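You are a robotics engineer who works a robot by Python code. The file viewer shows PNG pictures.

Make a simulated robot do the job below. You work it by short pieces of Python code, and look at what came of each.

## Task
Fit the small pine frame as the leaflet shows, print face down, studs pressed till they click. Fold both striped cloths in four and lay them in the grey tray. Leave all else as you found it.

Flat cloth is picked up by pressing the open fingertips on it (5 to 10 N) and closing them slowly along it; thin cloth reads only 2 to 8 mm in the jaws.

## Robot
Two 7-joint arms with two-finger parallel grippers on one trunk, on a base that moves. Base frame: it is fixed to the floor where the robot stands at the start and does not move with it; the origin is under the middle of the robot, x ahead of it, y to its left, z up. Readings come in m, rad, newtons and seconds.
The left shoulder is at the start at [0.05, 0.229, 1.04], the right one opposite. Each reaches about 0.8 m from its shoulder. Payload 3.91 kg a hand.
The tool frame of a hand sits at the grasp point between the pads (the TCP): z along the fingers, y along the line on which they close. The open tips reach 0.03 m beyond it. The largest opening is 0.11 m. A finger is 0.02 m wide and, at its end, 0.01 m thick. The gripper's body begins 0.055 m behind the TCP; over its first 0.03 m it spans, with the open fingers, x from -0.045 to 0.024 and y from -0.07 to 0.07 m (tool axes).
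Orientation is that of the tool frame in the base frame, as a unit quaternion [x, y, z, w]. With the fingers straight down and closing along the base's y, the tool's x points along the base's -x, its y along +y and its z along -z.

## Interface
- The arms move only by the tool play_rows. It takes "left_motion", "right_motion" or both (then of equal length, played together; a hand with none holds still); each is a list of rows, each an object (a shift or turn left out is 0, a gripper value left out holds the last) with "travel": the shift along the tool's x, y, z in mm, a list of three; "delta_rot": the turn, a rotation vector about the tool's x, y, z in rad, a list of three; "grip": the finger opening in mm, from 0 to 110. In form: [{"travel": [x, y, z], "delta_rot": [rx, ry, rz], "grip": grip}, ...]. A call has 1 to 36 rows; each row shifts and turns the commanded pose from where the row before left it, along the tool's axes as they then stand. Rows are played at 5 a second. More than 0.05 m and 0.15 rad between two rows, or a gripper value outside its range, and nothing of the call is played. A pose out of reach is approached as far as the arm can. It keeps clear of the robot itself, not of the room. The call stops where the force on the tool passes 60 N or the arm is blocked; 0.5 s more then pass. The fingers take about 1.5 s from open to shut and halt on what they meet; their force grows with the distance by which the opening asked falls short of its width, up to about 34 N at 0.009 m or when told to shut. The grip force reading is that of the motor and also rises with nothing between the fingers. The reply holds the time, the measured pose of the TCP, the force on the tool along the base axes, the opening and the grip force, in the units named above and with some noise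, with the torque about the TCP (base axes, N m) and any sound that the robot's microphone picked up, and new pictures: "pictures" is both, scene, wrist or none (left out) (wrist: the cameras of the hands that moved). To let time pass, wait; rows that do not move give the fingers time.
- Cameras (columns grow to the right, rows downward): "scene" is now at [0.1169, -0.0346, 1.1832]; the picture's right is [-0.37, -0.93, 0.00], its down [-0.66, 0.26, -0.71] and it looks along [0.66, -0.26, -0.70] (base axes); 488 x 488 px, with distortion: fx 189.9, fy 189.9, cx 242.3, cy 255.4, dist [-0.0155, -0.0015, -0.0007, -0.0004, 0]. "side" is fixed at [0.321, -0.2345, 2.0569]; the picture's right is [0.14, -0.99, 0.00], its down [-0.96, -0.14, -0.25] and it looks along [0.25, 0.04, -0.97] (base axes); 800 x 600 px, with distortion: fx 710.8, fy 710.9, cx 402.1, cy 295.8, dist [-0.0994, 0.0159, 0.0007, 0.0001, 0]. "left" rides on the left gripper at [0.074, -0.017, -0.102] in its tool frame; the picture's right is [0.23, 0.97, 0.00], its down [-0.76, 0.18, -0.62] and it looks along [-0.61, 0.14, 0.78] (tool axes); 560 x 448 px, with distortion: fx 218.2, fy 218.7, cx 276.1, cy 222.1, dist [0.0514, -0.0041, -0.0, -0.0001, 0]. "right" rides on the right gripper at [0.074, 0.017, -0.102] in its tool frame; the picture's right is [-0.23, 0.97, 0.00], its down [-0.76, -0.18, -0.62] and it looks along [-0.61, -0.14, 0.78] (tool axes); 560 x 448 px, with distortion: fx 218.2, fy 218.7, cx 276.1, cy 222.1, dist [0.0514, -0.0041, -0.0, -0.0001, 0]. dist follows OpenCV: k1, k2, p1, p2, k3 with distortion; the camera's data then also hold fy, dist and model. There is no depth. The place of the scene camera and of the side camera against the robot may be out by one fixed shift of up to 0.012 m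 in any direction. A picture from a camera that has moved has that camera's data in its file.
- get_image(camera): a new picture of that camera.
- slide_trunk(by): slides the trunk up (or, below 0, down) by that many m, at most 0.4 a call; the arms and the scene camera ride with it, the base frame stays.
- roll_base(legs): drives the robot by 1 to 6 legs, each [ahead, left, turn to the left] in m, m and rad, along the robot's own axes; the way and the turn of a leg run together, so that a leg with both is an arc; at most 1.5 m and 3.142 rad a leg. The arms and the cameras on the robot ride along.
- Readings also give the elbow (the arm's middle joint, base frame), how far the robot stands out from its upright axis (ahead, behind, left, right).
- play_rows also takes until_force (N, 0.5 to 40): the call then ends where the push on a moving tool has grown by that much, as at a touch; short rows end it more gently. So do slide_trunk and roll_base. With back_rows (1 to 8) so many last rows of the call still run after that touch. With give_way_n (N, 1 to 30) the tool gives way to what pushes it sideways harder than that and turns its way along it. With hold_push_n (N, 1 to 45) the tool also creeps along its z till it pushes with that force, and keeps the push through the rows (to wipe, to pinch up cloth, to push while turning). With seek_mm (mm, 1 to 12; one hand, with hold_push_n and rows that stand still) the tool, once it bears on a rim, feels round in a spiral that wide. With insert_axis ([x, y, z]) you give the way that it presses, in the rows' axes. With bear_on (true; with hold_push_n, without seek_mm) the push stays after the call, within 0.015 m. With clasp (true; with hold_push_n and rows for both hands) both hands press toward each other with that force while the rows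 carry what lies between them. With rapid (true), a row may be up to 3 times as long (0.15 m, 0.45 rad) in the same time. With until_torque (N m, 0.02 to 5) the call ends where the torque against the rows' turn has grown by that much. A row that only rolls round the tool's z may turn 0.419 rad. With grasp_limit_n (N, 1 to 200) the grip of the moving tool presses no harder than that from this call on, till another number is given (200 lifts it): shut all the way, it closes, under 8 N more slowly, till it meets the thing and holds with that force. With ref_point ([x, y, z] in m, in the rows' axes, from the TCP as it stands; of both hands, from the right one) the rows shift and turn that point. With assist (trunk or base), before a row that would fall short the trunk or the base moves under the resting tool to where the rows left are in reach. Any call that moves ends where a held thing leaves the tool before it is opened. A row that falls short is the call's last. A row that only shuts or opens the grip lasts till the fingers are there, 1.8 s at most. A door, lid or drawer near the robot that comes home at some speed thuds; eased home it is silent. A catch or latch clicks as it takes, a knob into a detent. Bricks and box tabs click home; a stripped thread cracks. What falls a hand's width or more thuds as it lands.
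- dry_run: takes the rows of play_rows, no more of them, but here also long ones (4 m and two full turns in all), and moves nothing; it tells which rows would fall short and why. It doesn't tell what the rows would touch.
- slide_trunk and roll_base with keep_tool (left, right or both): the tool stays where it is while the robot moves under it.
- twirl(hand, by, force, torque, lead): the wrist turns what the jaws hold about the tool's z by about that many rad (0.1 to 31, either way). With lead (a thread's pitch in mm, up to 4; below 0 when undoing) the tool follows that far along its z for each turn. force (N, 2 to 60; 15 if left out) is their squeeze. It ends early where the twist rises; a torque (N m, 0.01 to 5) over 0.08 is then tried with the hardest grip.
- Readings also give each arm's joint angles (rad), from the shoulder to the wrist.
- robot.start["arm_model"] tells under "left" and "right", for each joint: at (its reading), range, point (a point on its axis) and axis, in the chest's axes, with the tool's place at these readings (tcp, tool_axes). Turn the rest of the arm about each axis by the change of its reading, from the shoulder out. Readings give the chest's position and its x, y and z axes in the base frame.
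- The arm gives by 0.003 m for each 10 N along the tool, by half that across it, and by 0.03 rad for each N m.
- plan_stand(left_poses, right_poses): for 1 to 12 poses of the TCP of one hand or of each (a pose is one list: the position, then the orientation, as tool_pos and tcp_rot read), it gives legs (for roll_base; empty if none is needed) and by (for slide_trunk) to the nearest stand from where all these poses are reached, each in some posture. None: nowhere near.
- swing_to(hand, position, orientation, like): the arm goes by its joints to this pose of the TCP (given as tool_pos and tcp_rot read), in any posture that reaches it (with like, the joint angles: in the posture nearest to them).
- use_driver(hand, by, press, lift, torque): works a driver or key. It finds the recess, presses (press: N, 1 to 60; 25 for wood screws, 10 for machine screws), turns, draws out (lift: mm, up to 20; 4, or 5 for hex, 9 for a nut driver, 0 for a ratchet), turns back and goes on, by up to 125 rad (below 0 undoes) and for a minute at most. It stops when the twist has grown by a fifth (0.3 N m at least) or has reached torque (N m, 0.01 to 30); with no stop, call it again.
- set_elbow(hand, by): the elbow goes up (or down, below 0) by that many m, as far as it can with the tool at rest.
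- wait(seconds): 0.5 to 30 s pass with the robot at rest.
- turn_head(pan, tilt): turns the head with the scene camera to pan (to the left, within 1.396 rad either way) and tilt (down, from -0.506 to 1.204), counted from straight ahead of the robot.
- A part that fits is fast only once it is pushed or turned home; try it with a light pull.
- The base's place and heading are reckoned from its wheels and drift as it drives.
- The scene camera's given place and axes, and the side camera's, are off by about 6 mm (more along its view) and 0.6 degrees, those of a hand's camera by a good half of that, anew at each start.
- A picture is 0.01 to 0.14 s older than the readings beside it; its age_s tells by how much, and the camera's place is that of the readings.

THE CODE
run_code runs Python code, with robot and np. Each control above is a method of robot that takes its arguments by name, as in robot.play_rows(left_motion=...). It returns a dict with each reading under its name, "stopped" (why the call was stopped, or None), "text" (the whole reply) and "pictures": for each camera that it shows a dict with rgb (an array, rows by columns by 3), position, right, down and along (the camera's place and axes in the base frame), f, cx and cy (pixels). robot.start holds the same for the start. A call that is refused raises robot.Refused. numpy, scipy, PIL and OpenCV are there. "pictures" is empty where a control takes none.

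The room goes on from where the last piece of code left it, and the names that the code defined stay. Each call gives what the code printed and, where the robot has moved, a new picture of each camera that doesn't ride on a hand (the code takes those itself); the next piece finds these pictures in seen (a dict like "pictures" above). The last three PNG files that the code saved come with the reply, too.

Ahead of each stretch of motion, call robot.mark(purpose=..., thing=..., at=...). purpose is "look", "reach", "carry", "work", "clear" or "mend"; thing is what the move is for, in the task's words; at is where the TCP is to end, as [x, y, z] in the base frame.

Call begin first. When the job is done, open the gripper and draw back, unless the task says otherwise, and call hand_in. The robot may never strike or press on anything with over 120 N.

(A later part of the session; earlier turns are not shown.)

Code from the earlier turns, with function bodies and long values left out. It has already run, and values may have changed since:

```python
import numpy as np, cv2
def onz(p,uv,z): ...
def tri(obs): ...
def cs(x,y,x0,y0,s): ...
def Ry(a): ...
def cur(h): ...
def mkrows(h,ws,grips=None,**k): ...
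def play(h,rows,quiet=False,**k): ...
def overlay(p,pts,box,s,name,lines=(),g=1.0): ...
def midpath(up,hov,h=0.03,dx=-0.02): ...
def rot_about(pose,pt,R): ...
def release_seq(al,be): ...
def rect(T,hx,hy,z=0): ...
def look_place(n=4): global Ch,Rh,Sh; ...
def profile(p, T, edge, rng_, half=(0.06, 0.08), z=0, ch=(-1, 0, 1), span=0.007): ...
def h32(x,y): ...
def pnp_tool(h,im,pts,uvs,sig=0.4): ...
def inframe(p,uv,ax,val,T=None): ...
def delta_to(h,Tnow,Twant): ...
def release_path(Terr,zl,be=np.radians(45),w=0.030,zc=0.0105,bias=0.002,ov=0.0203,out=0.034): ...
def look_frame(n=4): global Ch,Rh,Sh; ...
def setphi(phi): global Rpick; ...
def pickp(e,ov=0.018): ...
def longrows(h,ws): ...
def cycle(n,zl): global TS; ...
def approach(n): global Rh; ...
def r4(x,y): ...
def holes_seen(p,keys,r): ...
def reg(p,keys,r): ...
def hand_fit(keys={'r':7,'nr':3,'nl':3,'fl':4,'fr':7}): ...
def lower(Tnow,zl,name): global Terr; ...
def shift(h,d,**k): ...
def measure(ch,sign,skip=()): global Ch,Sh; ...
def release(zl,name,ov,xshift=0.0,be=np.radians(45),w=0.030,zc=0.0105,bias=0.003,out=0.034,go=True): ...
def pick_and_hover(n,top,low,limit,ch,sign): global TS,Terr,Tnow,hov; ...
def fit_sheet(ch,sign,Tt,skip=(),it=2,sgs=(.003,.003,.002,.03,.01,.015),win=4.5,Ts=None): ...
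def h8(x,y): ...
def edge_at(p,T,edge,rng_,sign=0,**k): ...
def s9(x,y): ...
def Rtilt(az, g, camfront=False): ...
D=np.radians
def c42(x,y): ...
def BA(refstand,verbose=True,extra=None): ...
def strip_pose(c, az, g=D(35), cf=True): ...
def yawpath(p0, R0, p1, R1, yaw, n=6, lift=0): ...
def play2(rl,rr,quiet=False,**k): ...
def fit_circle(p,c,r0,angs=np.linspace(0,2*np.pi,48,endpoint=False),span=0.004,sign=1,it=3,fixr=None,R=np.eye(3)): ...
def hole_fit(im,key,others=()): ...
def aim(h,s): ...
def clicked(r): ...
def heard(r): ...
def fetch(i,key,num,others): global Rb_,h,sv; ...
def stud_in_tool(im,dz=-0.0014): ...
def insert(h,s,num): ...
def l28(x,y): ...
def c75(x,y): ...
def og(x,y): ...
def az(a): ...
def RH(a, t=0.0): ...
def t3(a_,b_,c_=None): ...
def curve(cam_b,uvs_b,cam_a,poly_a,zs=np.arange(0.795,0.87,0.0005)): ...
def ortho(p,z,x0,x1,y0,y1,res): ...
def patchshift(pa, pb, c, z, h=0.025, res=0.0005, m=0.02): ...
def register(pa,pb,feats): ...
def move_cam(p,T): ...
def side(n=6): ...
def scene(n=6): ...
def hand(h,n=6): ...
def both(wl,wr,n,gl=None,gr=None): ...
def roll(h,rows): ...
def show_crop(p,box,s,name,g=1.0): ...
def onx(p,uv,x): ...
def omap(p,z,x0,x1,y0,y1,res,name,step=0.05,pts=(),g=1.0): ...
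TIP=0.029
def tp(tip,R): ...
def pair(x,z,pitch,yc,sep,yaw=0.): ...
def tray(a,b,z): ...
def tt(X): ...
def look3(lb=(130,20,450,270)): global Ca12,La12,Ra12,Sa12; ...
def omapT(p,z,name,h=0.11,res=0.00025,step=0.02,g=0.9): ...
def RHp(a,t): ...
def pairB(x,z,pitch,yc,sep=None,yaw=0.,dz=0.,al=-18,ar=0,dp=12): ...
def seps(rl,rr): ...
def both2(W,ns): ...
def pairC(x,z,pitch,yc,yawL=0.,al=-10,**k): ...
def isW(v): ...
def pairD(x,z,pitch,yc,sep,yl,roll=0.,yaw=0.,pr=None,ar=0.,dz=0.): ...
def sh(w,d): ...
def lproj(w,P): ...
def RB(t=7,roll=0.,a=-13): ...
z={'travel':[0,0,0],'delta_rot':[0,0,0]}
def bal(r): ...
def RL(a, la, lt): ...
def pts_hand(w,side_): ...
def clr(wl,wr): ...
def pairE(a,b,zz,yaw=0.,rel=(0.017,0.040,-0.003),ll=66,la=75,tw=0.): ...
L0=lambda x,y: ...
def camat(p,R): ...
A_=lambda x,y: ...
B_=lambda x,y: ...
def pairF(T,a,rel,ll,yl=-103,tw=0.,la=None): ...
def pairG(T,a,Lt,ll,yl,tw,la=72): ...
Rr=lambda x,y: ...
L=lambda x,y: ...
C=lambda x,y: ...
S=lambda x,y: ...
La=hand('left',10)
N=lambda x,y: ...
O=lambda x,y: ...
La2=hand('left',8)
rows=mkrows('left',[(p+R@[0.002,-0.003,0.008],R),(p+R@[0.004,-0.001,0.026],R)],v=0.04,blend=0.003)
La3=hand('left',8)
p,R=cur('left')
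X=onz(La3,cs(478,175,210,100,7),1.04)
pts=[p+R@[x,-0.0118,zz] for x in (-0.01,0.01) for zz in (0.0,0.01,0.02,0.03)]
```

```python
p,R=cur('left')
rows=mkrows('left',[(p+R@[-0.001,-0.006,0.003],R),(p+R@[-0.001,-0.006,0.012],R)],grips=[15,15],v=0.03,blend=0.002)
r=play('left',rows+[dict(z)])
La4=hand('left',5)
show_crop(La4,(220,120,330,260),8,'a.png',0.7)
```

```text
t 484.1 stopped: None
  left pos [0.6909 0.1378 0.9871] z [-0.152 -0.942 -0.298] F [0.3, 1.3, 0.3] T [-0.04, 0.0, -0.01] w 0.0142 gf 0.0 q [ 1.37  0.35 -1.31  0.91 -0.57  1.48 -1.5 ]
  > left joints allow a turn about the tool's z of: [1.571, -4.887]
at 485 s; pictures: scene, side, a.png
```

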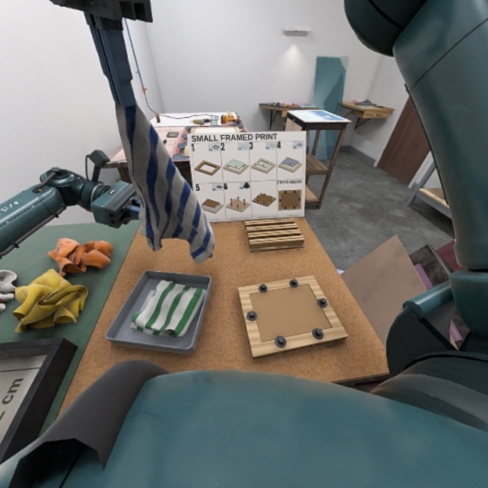

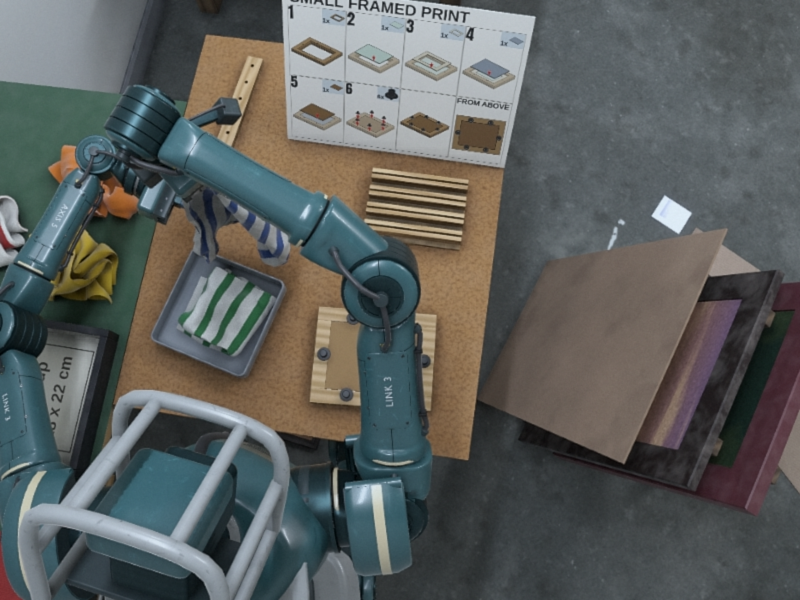

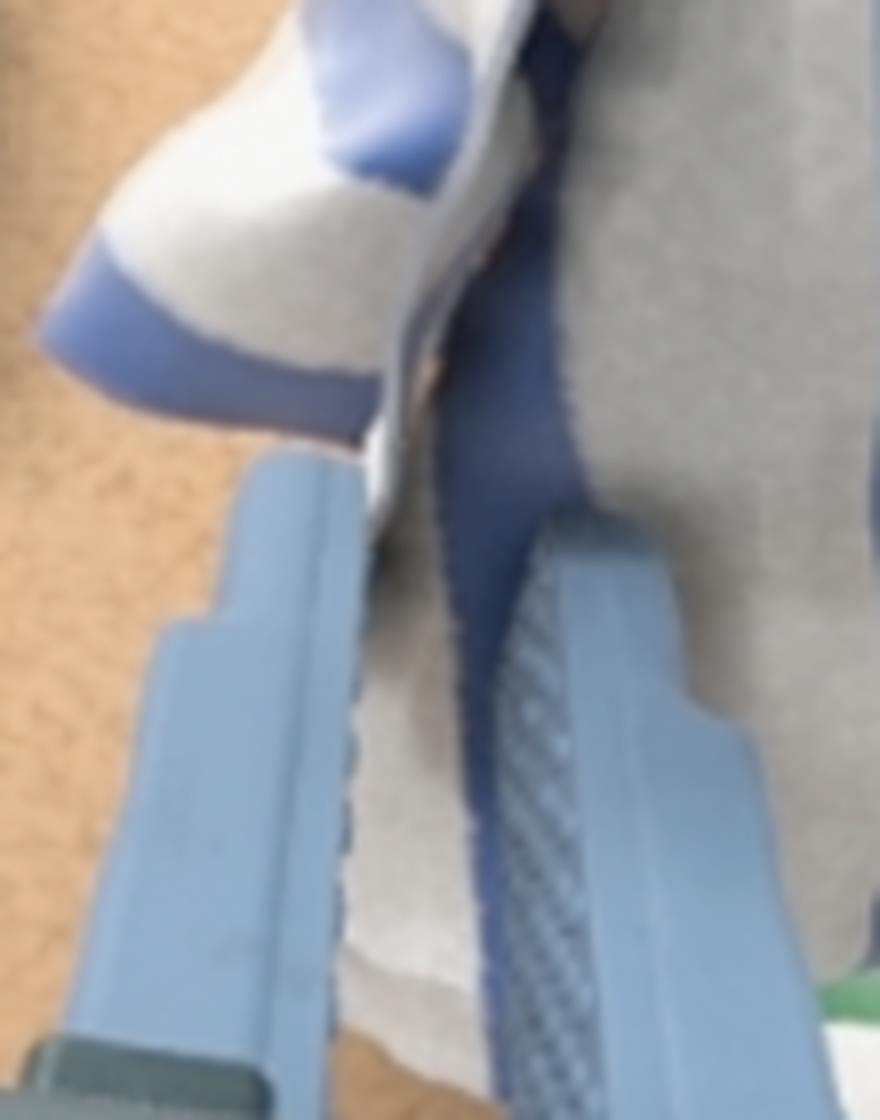

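```python
p,R=cur('left')
rows=mkrows('left',[(p+R@[-0.001,-0.004,0.0],R)],n=2)
rows[0]['grip']=8.; rows[1]['grip']=0.
r=play('left',rows+[dict(z),dict(z),dict(z)])
p,R=cur('left')
ws=[(p+np.array([0.0,0.06,0.015]),RH(-95,66))]
r=play('left',mkrows('left',ws,v=0.1))
La5=hand('left',3); Ca=scene(3)
show_crop(La5,(180,40,380,260),4.5,'a.png',0.7)
show_crop(Ca,(80,120,240,290),6,'c.png',0.6)
```

```text
t 485.9 stopped: None
  left pos [0.6945 0.1377 0.9857] z [-0.152 -0.942 -0.298] F [0.7, 1.5, 0.4] T [-0.06, 0.01, -0.06] w 0.0018 gf 34.2 q [ 1.38  0.33 -1.31  0.87 -0.57  1.49 -1.51]
  > left joints allow a turn about the tool's z of: [1.571, -4.887]
t 487.6 stopped: None
  left pos [0.6945 0.1984 1.0002] z [-0.076 -0.913 -0.402] F [0.4, 0.5, 0.4] T [-0.01, 0.0, -0.08] w 0.0018 gf 34.2 q [ 1.44  0.44 -1.32  0.91 -0.63  1.52 -1.47]
  > left joints allow a turn about the tool's z of: [1.571, -4.887]
at 491 s; pictures: scene, side, a.png, c.png
```

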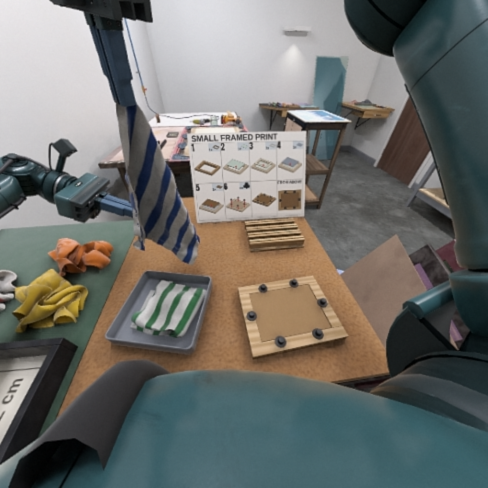

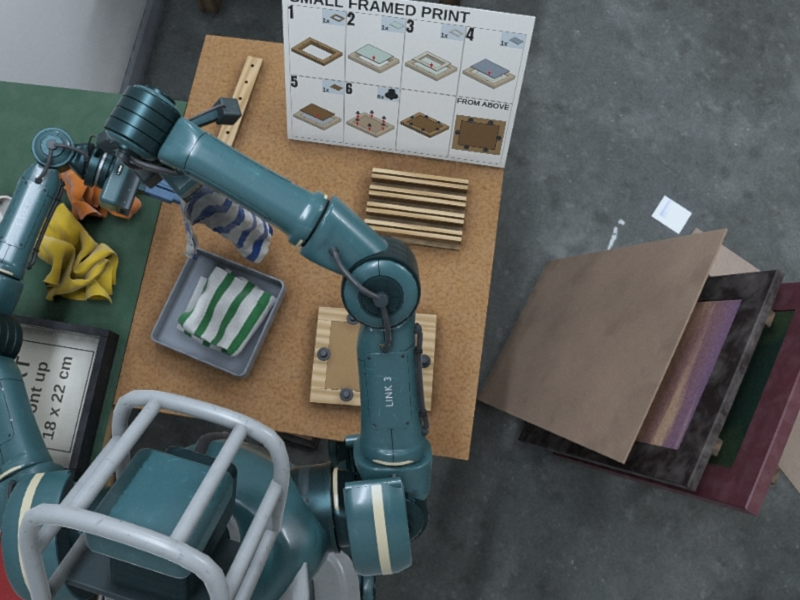

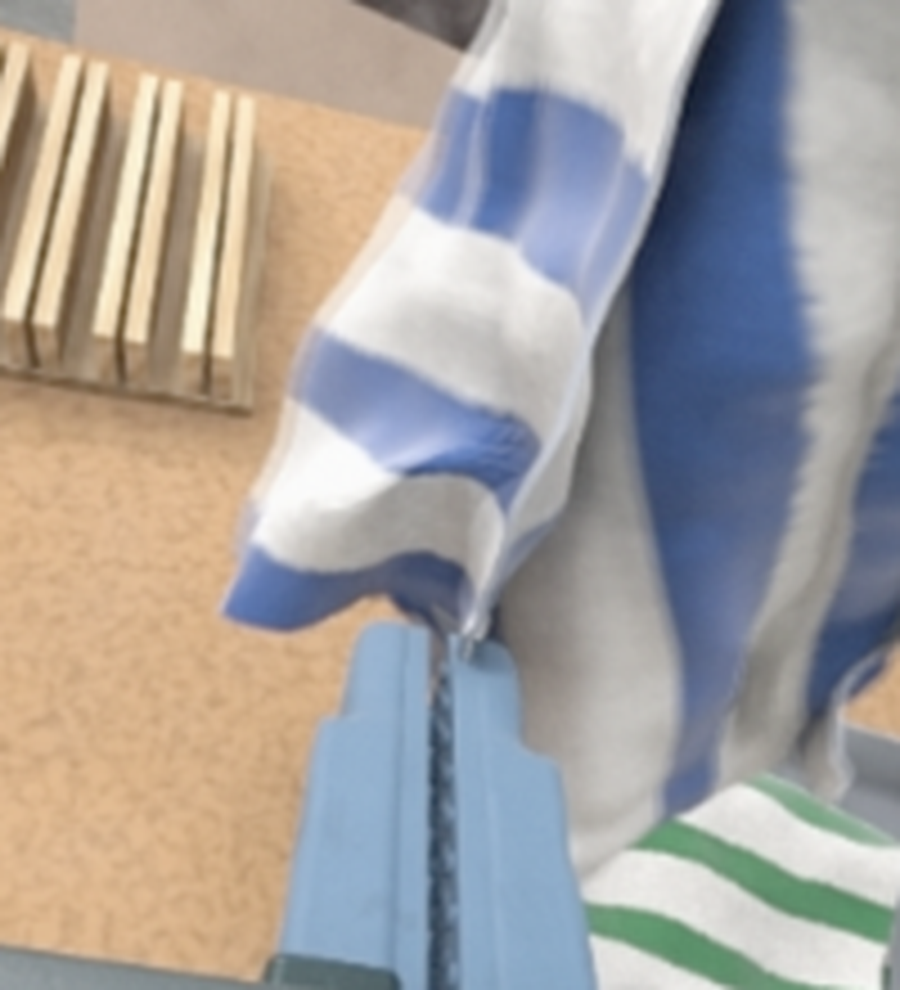

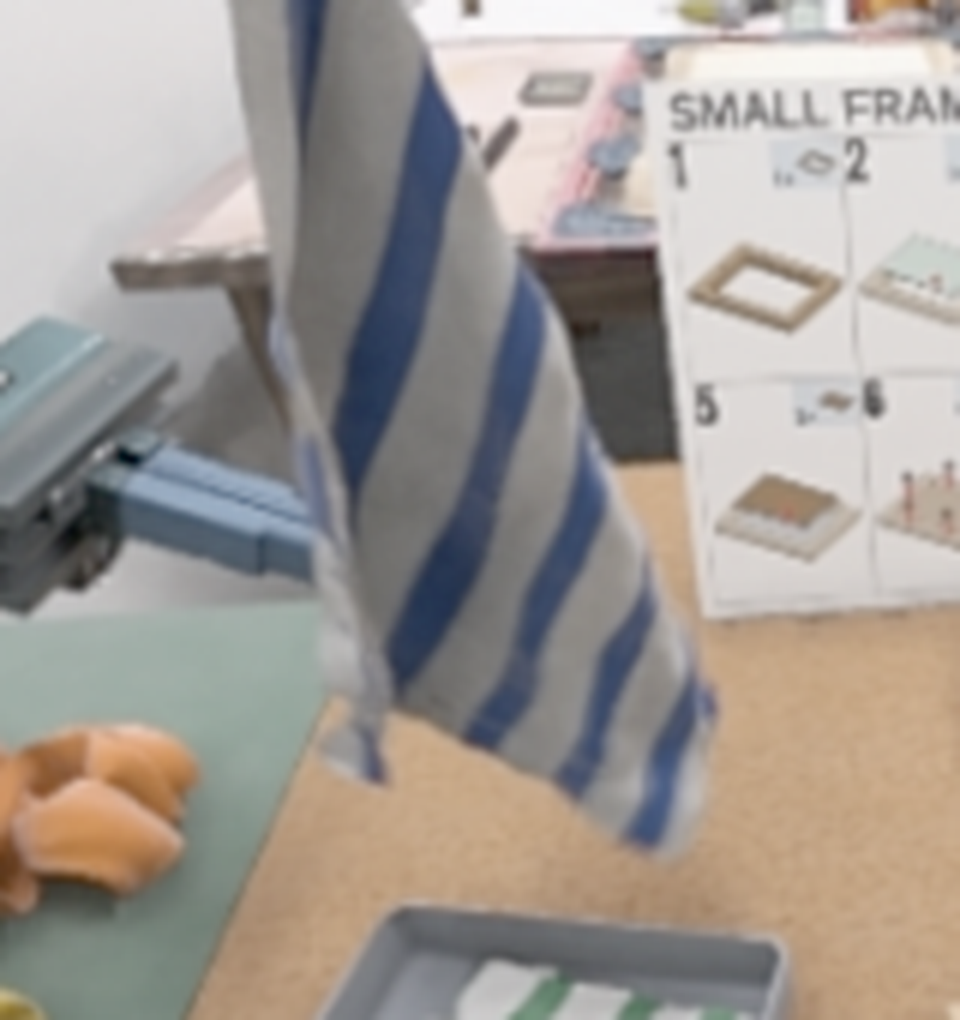

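```python
W=[(tp((0.69,0.225,1.02),RH(-92,55)),tp((0.662,0.09,1.17),RL(10,35,13))),
   (tp((0.68,0.262,1.065),RH(-90,42)),tp((0.665,0.06,1.135),RL(55,50,15))),
   (tp((0.67,0.277,1.10),RH(-90,30)),tp((0.67,0.035,1.10),RL(90,75,24)))]
rl,rr=both2(W,[8,7,7])
for w in W: print(clr(*w), np.linalg.norm((w[0][0]+TIP*w[0][1][:,2])-(w[1][0]+TIP*w[1][1][:,2])))
t=robot.dry_run(left_motion=rl,right_motion=rr)['text']; print(t)
if 'every row' in t:
    robot.mark(purpose='mend',thing='blue striped cloth',at=[float(v) for v in W[-1][0][0]])
    r=play2(rl,rr)
```

```text
(np.float64(0.16), array([ 0.092,  0.001, -0.095]), array([ 0.024, -0.07 , -0.055])) 0.2037375763083481
(np.float64(0.178), array([ 0.092, -0.017, -0.095]), array([ 0.092, -0.001, -0.095])) 0.21431052237349432
(np.float64(0.189), array([ 0.092,  0.001, -0.095]), array([ 0.092,  0.017, -0.095])) 0.24200000000000002
every row is in reach
t 495.6 stopped: None
  left pos [0.6698 0.2901 1.1259] z [ 0.    -0.497 -0.868] F [0.6, -2.8, 0.0] T [-0.06, 0.06, -0.07] w 0.0018 gf 33.7 q [ 1.91  0.49 -1.53  0.89 -0.93  1.79 -1.26]
  right pos [0.6672 0.0239 1.1263] z [ 0.103  0.392 -0.914] F [-0.2, 3.3, 0.5] T [0.0, -0.02, 0.0] w 0.002 gf 10.6 q [ 1.92  0.61 -1.38  1.6  -1.26  1.52 -0.24]
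  > left joints allow a turn about the tool's z of: [1.745, -4.538]
  > right joints allow a turn about the tool's z of: [3.316, -2.793]
  elbows [0.3891, 0.4099, 1.1871] [0.565, -0.316, 1.1848] chest z 1.0918
at 496 s; pictures: scene, side
```

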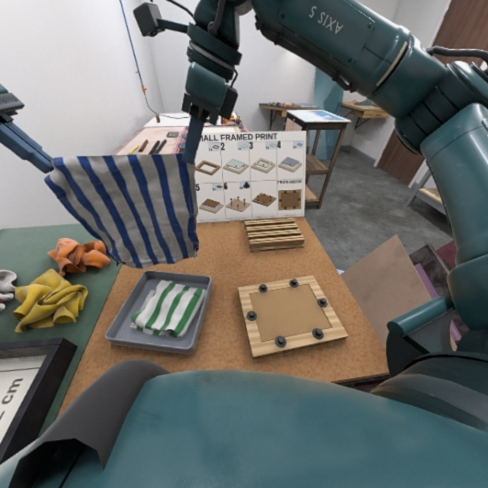

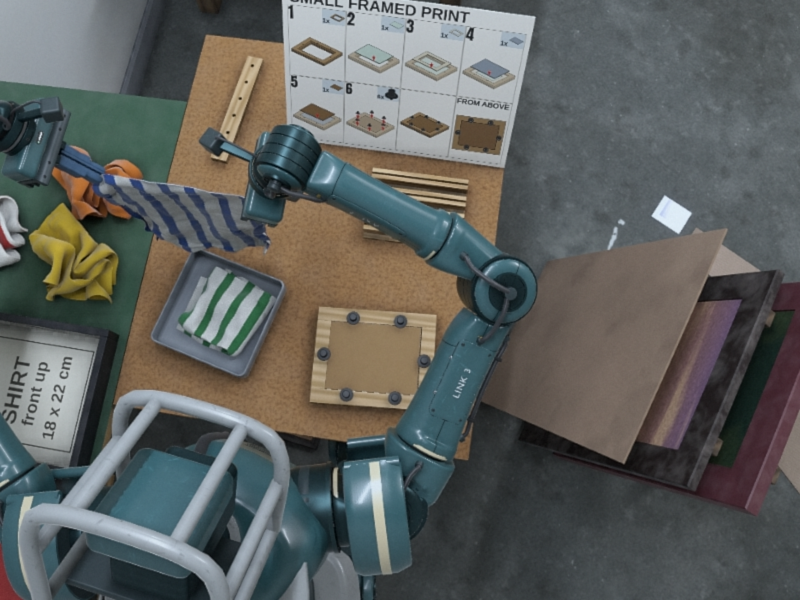

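```python
La=hand('left');Ra=hand('right');Ca=scene();Sa=side()
show_crop(La,(120,0,440,280),3,'a.png',0.9)
show_crop(Sa,(70,130,310,290),5,'b.png',0.7)
show_crop(Ca,(25,120,225,290),5.5,'c.png',0.6)
```

```text
at 496 s; pictures: a.png, b.png, c.png
```

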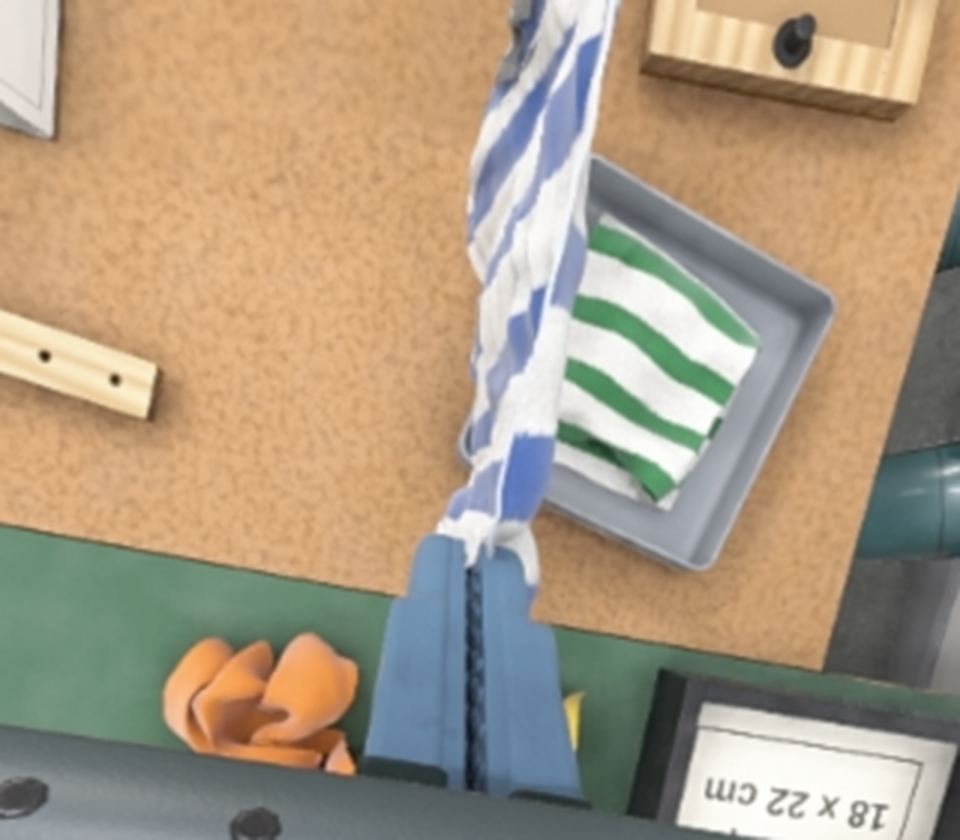

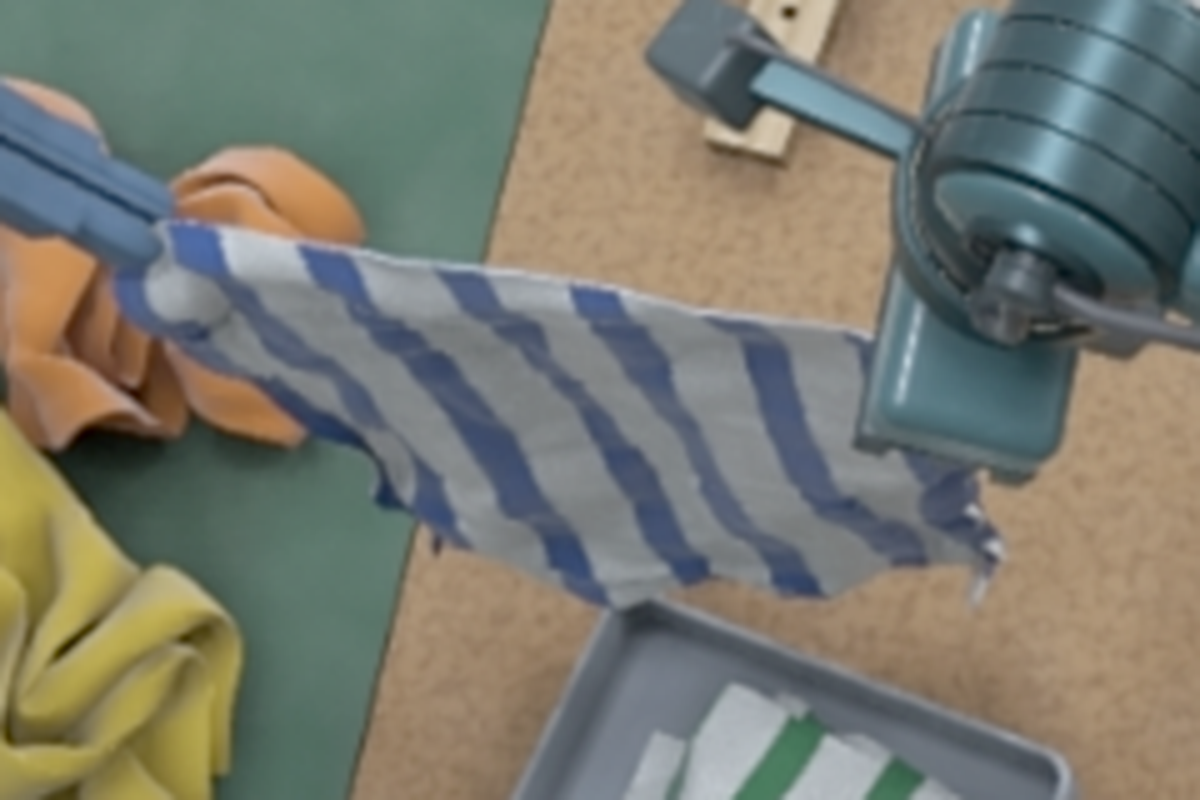

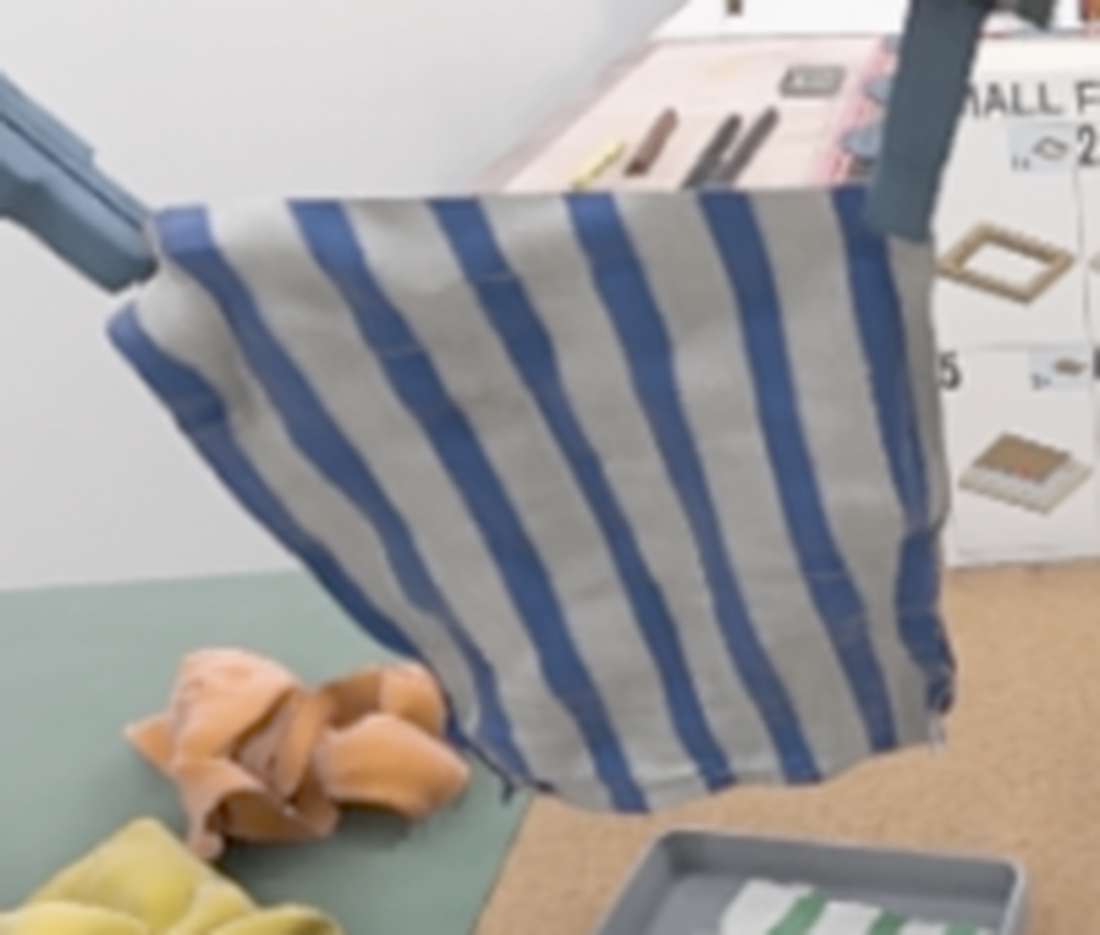

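```python
C=lambda x,y:(Ca,cs(x,y,25,120,5.5)); S=lambda x,y:(Sa,cs(x,y,70,130,5))
for n,c,s in (('Btip',(507,797),(437,552)),('hem7 low',(452,735),(380,500)),('hem7 mid',(400,655),(360,447)),('hem7 top',(110,328),(118,300)),('s6 bot',(530,785),(458,545)),('s5 bot',(630,812),(592,602)),('s4 bot',(718,787),(692,582)),('s3 bot',(802,782),(798,594)),('s2 bot',(882,750),(908,565)),('Atip',(937,752),(977,603)),('s6 top',(185,208),(195,225)),('s3 top',(590,195),(597,288)),('s2 top',(722,190),(735,318))):
    X,e=tri([C(*c),S(*s)]); print(n,X.round(3),e)
show_crop(Ca,(100,235,140,275),22,'c.png',0.6)
show_crop(Sa,(130,205,180,255),18,'b.png',0.6)
show_crop(Ra,(180,0,380,220),4,'a.png',1.1)
```

```text
Btip [0.65  0.253 0.871] [np.float64(0.7), np.float64(0.7)]
hem7 low [0.656 0.263 0.905] [np.float64(1.0), np.float64(1.0)]
hem7 mid [0.659 0.259 0.949] [np.float64(3.0), np.float64(3.0)]
hem7 top [0.652 0.279 1.088] [np.float64(1.1), np.float64(1.1)]
s6 bot [0.653 0.244 0.874] [np.float64(1.8), np.float64(1.8)]
s5 bot [0.642 0.198 0.863] [np.float64(0.8), np.float64(0.8)]
s4 bot [0.655 0.163 0.862] [np.float64(0.5), np.float64(0.5)]
s3 bot [0.657 0.126 0.858] [np.float64(0.5), np.float64(0.5)]
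s2 bot [0.673 0.089 0.86 ] [np.float64(0.2), np.float64(0.2)]
Atip [0.66  0.06  0.868] [np.float64(0.1), np.float64(0.1)]
s6 top [0.668 0.247 1.117] [np.float64(1.1), np.float64(1.1)]
s3 top [0.665 0.125 1.116] [np.float64(0.3), np.float64(0.3)]
s2 top [0.661 0.084 1.117] [np.float64(0.3), np.float64(0.3)]
at 496 s; pictures: c.png, b.png, a.png
```

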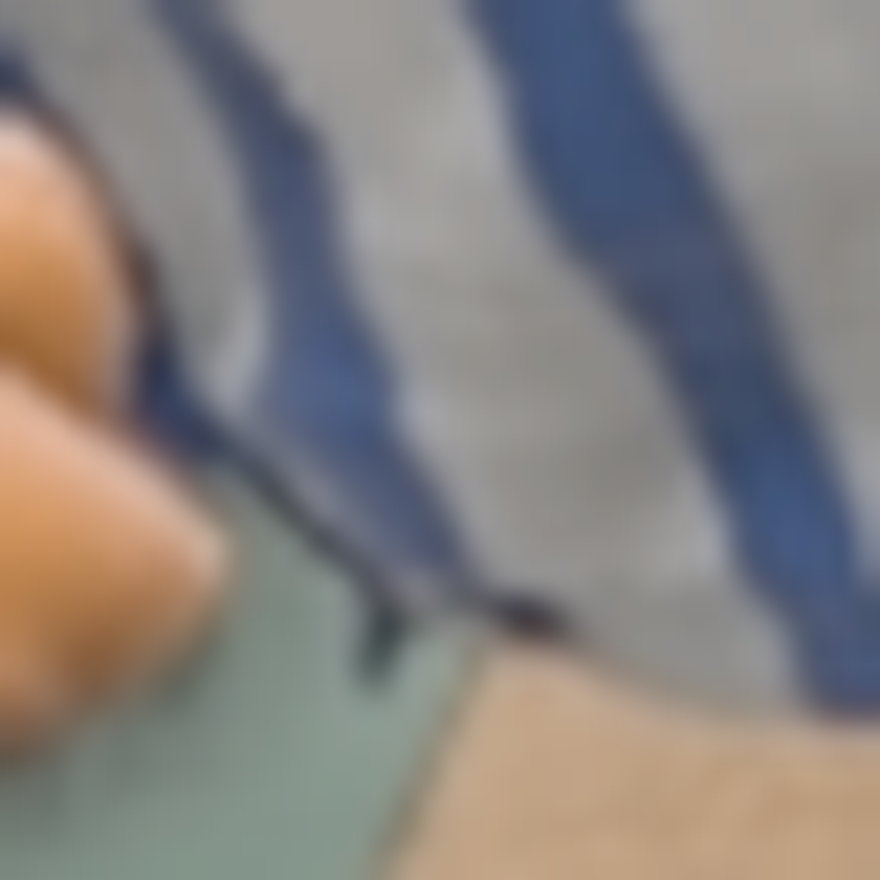

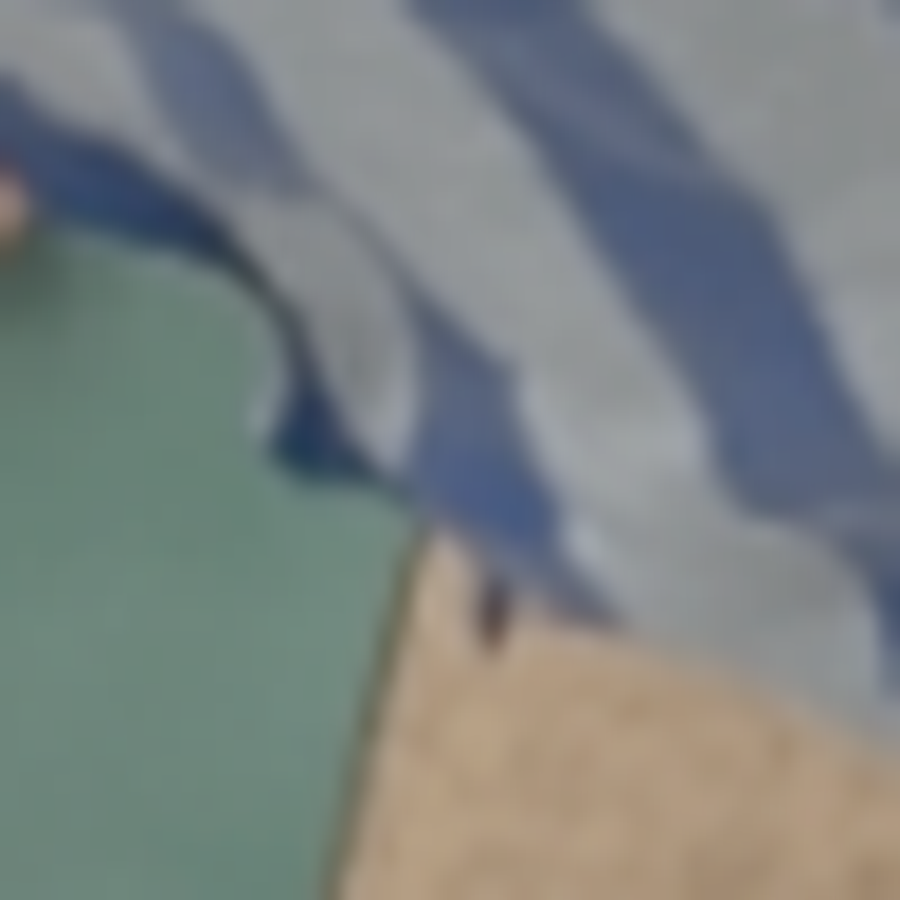

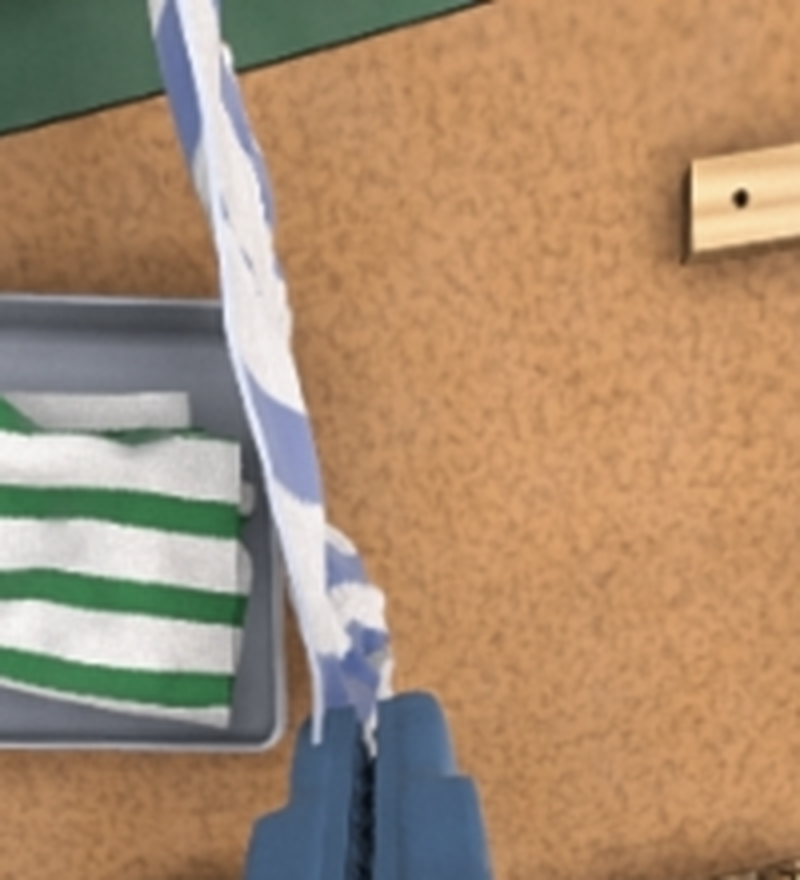

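```python
def pairH(x,z,pitch,yc=0.156,sep=0.239,ll=25,lr=20,dx=0.,pr=None,dz=0.):
    pr=pitch if pr is None else pr
    return tp((x+dx,yc+sep/2,z+dz),Ry(-D(pitch))@RH(-90,ll)),tp((x-dx,yc-sep/2,z-dz),Ry(-D(pr))@RH(90,lr))
W=[pairH(0.69,1.06,5,ll=29,lr=23,pr=8),pairH(0.714,1.025,10,ll=28,lr=22,pr=12),pairH(0.757,0.981,17,ll=26,lr=22),pairH(0.788,0.946,22,ll=24,lr=20),
   pairH(0.762,0.885,22,ll=20,lr=18,yc=0.154),pairH(0.715,0.835,20,ll=16,lr=15,yc=0.152)]
ns=[3,3,4,4,5,5]
rl,rr=both2(W,ns)
print(robot.dry_run(left_motion=rl,right_motion=rr)['text'])
for w in W[-3:]: 
    print(clr(*w))
    for i,h in enumerate(('left','right')):
        A=pts_hand(w[i],h)[:198]; print(h,A[A[:,2].argmin()].round(3))
```

```text
every row is in reach
(np.float64(0.161), array([ 0.092, -0.035, -0.095]), array([ 0.092,  0.035, -0.095]))
left [0.701 0.351 0.974]
right [ 0.699 -0.035  0.979]
(np.float64(0.146), array([ 0.092, -0.035, -0.095]), array([ 0.092,  0.035, -0.095]))
left [0.673 0.345 0.918]
right [ 0.672 -0.034  0.92 ]
(np.float64(0.128), array([ 0.092, -0.035, -0.095]), array([ 0.092,  0.035, -0.095]))
left [0.626 0.338 0.875]
right [ 0.625 -0.033  0.876]
at 496 s; pictures: scene, side
```

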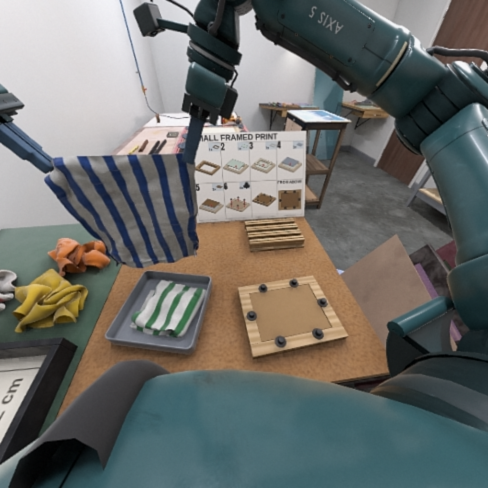

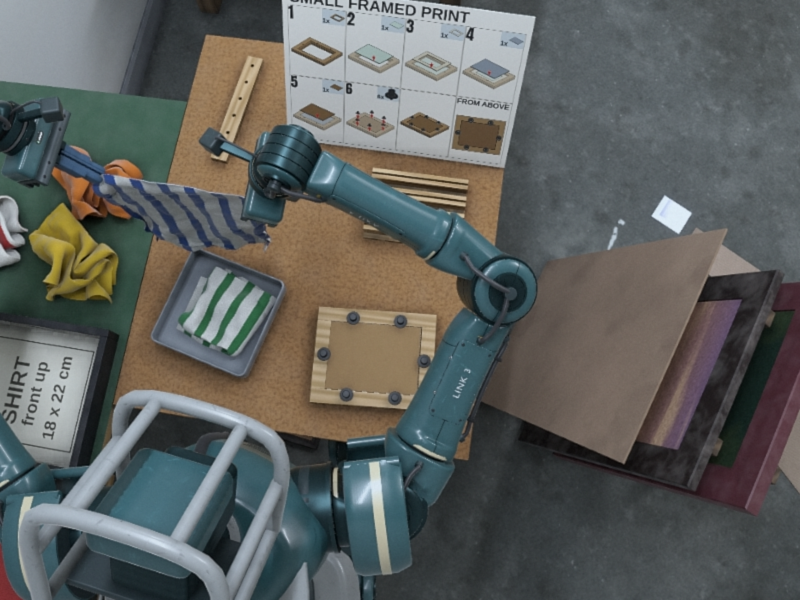

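```python
W=[pairH(0.69,1.06,5,ll=29,lr=23,pr=8,sep=0.24),pairH(0.714,1.025,10,ll=28,lr=22,pr=12,sep=0.24),pairH(0.757,0.981,17,ll=26,lr=22,sep=0.241),pairH(0.788,0.946,22,ll=24,lr=20,sep=0.242)]
rl,rr=both2(W,[3,3,4,5])
robot.mark(purpose='work',thing='blue striped cloth',at=[float(v) for v in pairH(0.70,0.815,20)[0][0]])
r=play2(rl,rr)
La=hand('left',4);Ra=hand('right',4);Ca=scene();Sa=side()
show_crop(La,(160,0,560,320),2.7,'a.png',0.9)
show_crop(Ra,(40,0,440,320),2.7,'b.png',0.9)
show_crop(Ca,(90,170,230,300),7.5,'c.png',0.7)
```

```text
t 499.7 stopped: None
  left pos [0.7787 0.2889 0.9699] z [ 0.342 -0.408 -0.846] F [0.0, -1.4, 1.5] T [0.07, 0.1, -0.01] w 0.0017 gf 34.2 q [ 1.63  0.43 -1.55  0.87 -1.19  1.22 -1.53]
  right pos [0.7776 0.0247 0.9718] z [ 0.35   0.341 -0.873] F [-0.4, 2.0, 0.5] T [-0.05, 0.0, -0.01] w 0.002 gf 10.4 q [ 1.66  0.61 -1.55  1.53 -1.72  1.18 -0.41]
  > left joints allow a turn about the tool's z of: [1.396, -4.712]
  > right joints allow a turn about the tool's z of: [3.491, -2.618]
  elbows [0.416, 0.4002, 1.109] [0.581, -0.3099, 1.1151] chest z 1.0919
at 500 s; pictures: scene, side, a.png, b.png, c.png
```

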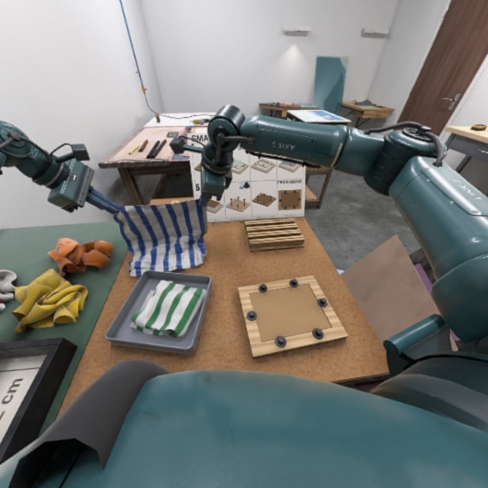

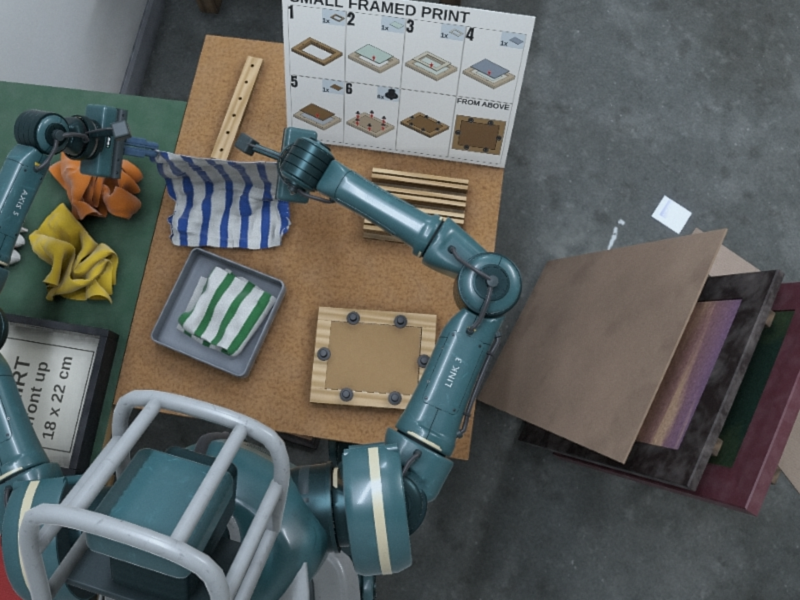

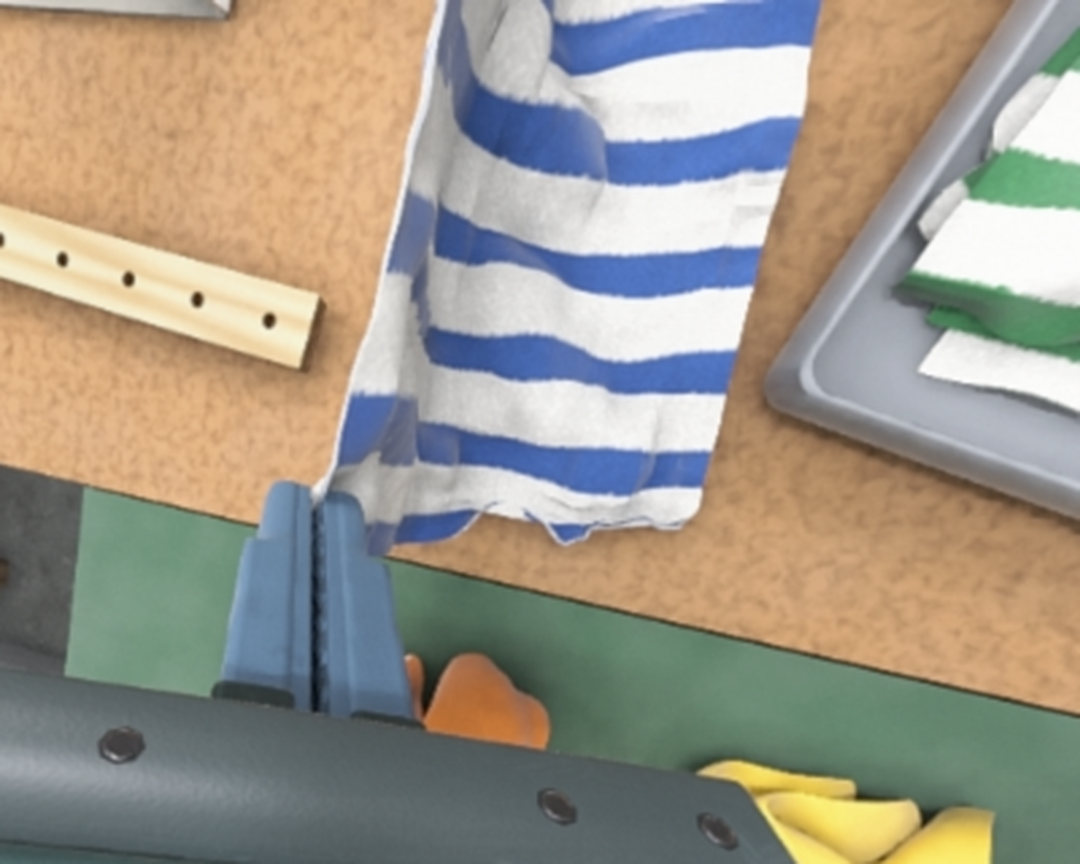

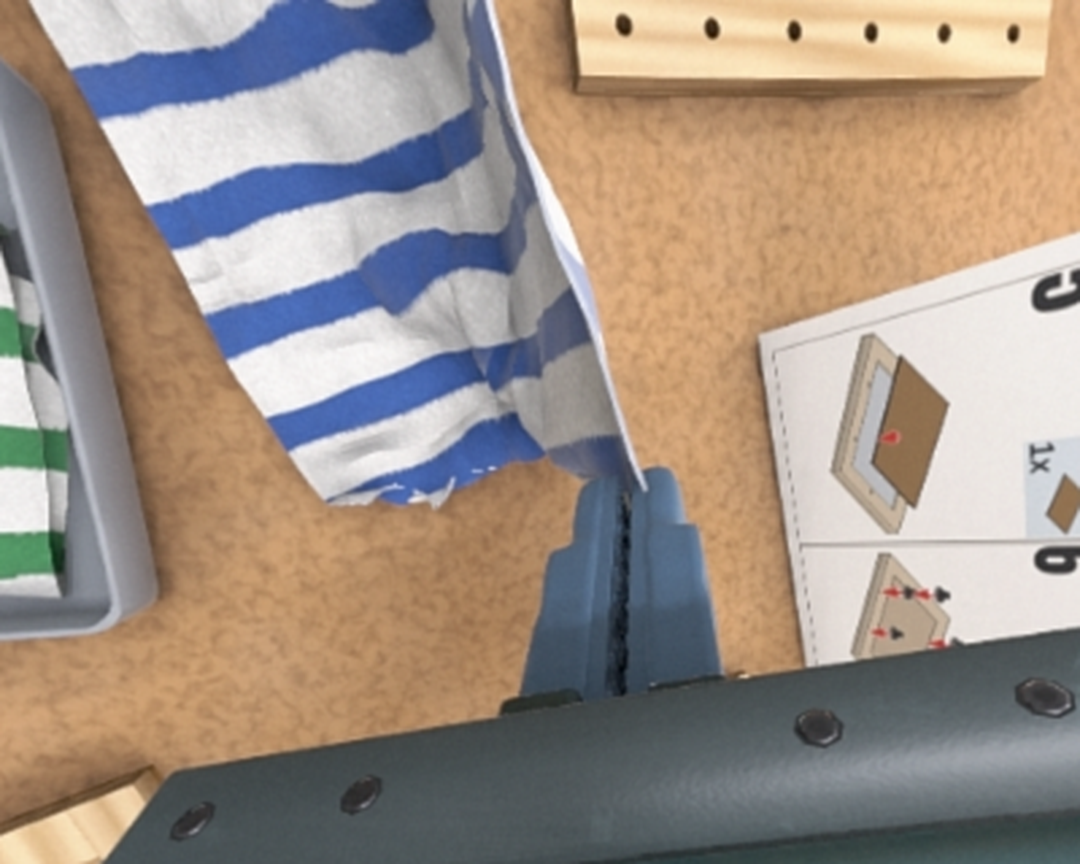

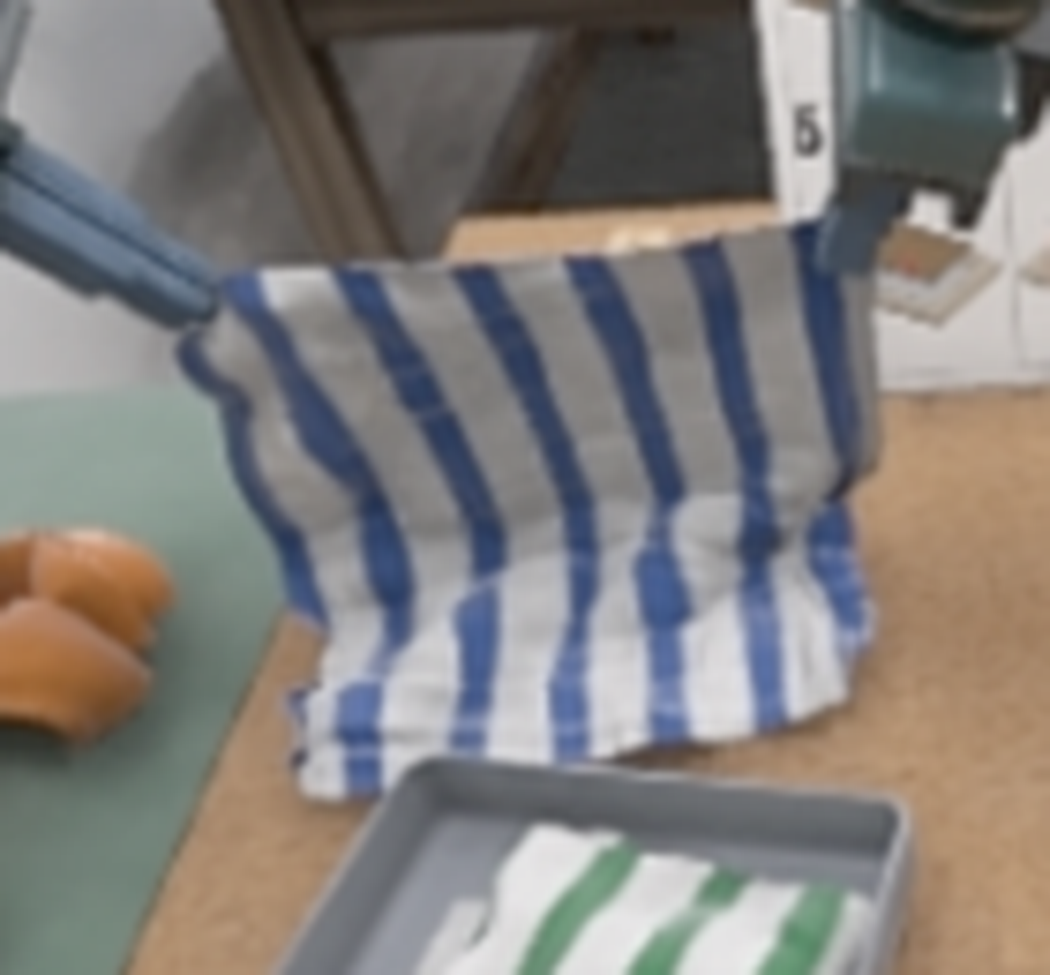

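```python
La=hand('left',8);Ra=hand('right',8);Sa=side(10)
omap(La,0.803,0.65,0.83,0.12,0.32,0.0002,'a.png',step=0.02)
omap(Ra,0.803,0.65,0.83,0.0,0.20,0.0002,'b.png',step=0.02)
omap(Sa,0.803,0.64,0.84,0.0,0.32,0.0003,'c.png',step=0.02,g=0.8)
```

```text
at 500 s; pictures: a.png, b.png, c.png
```

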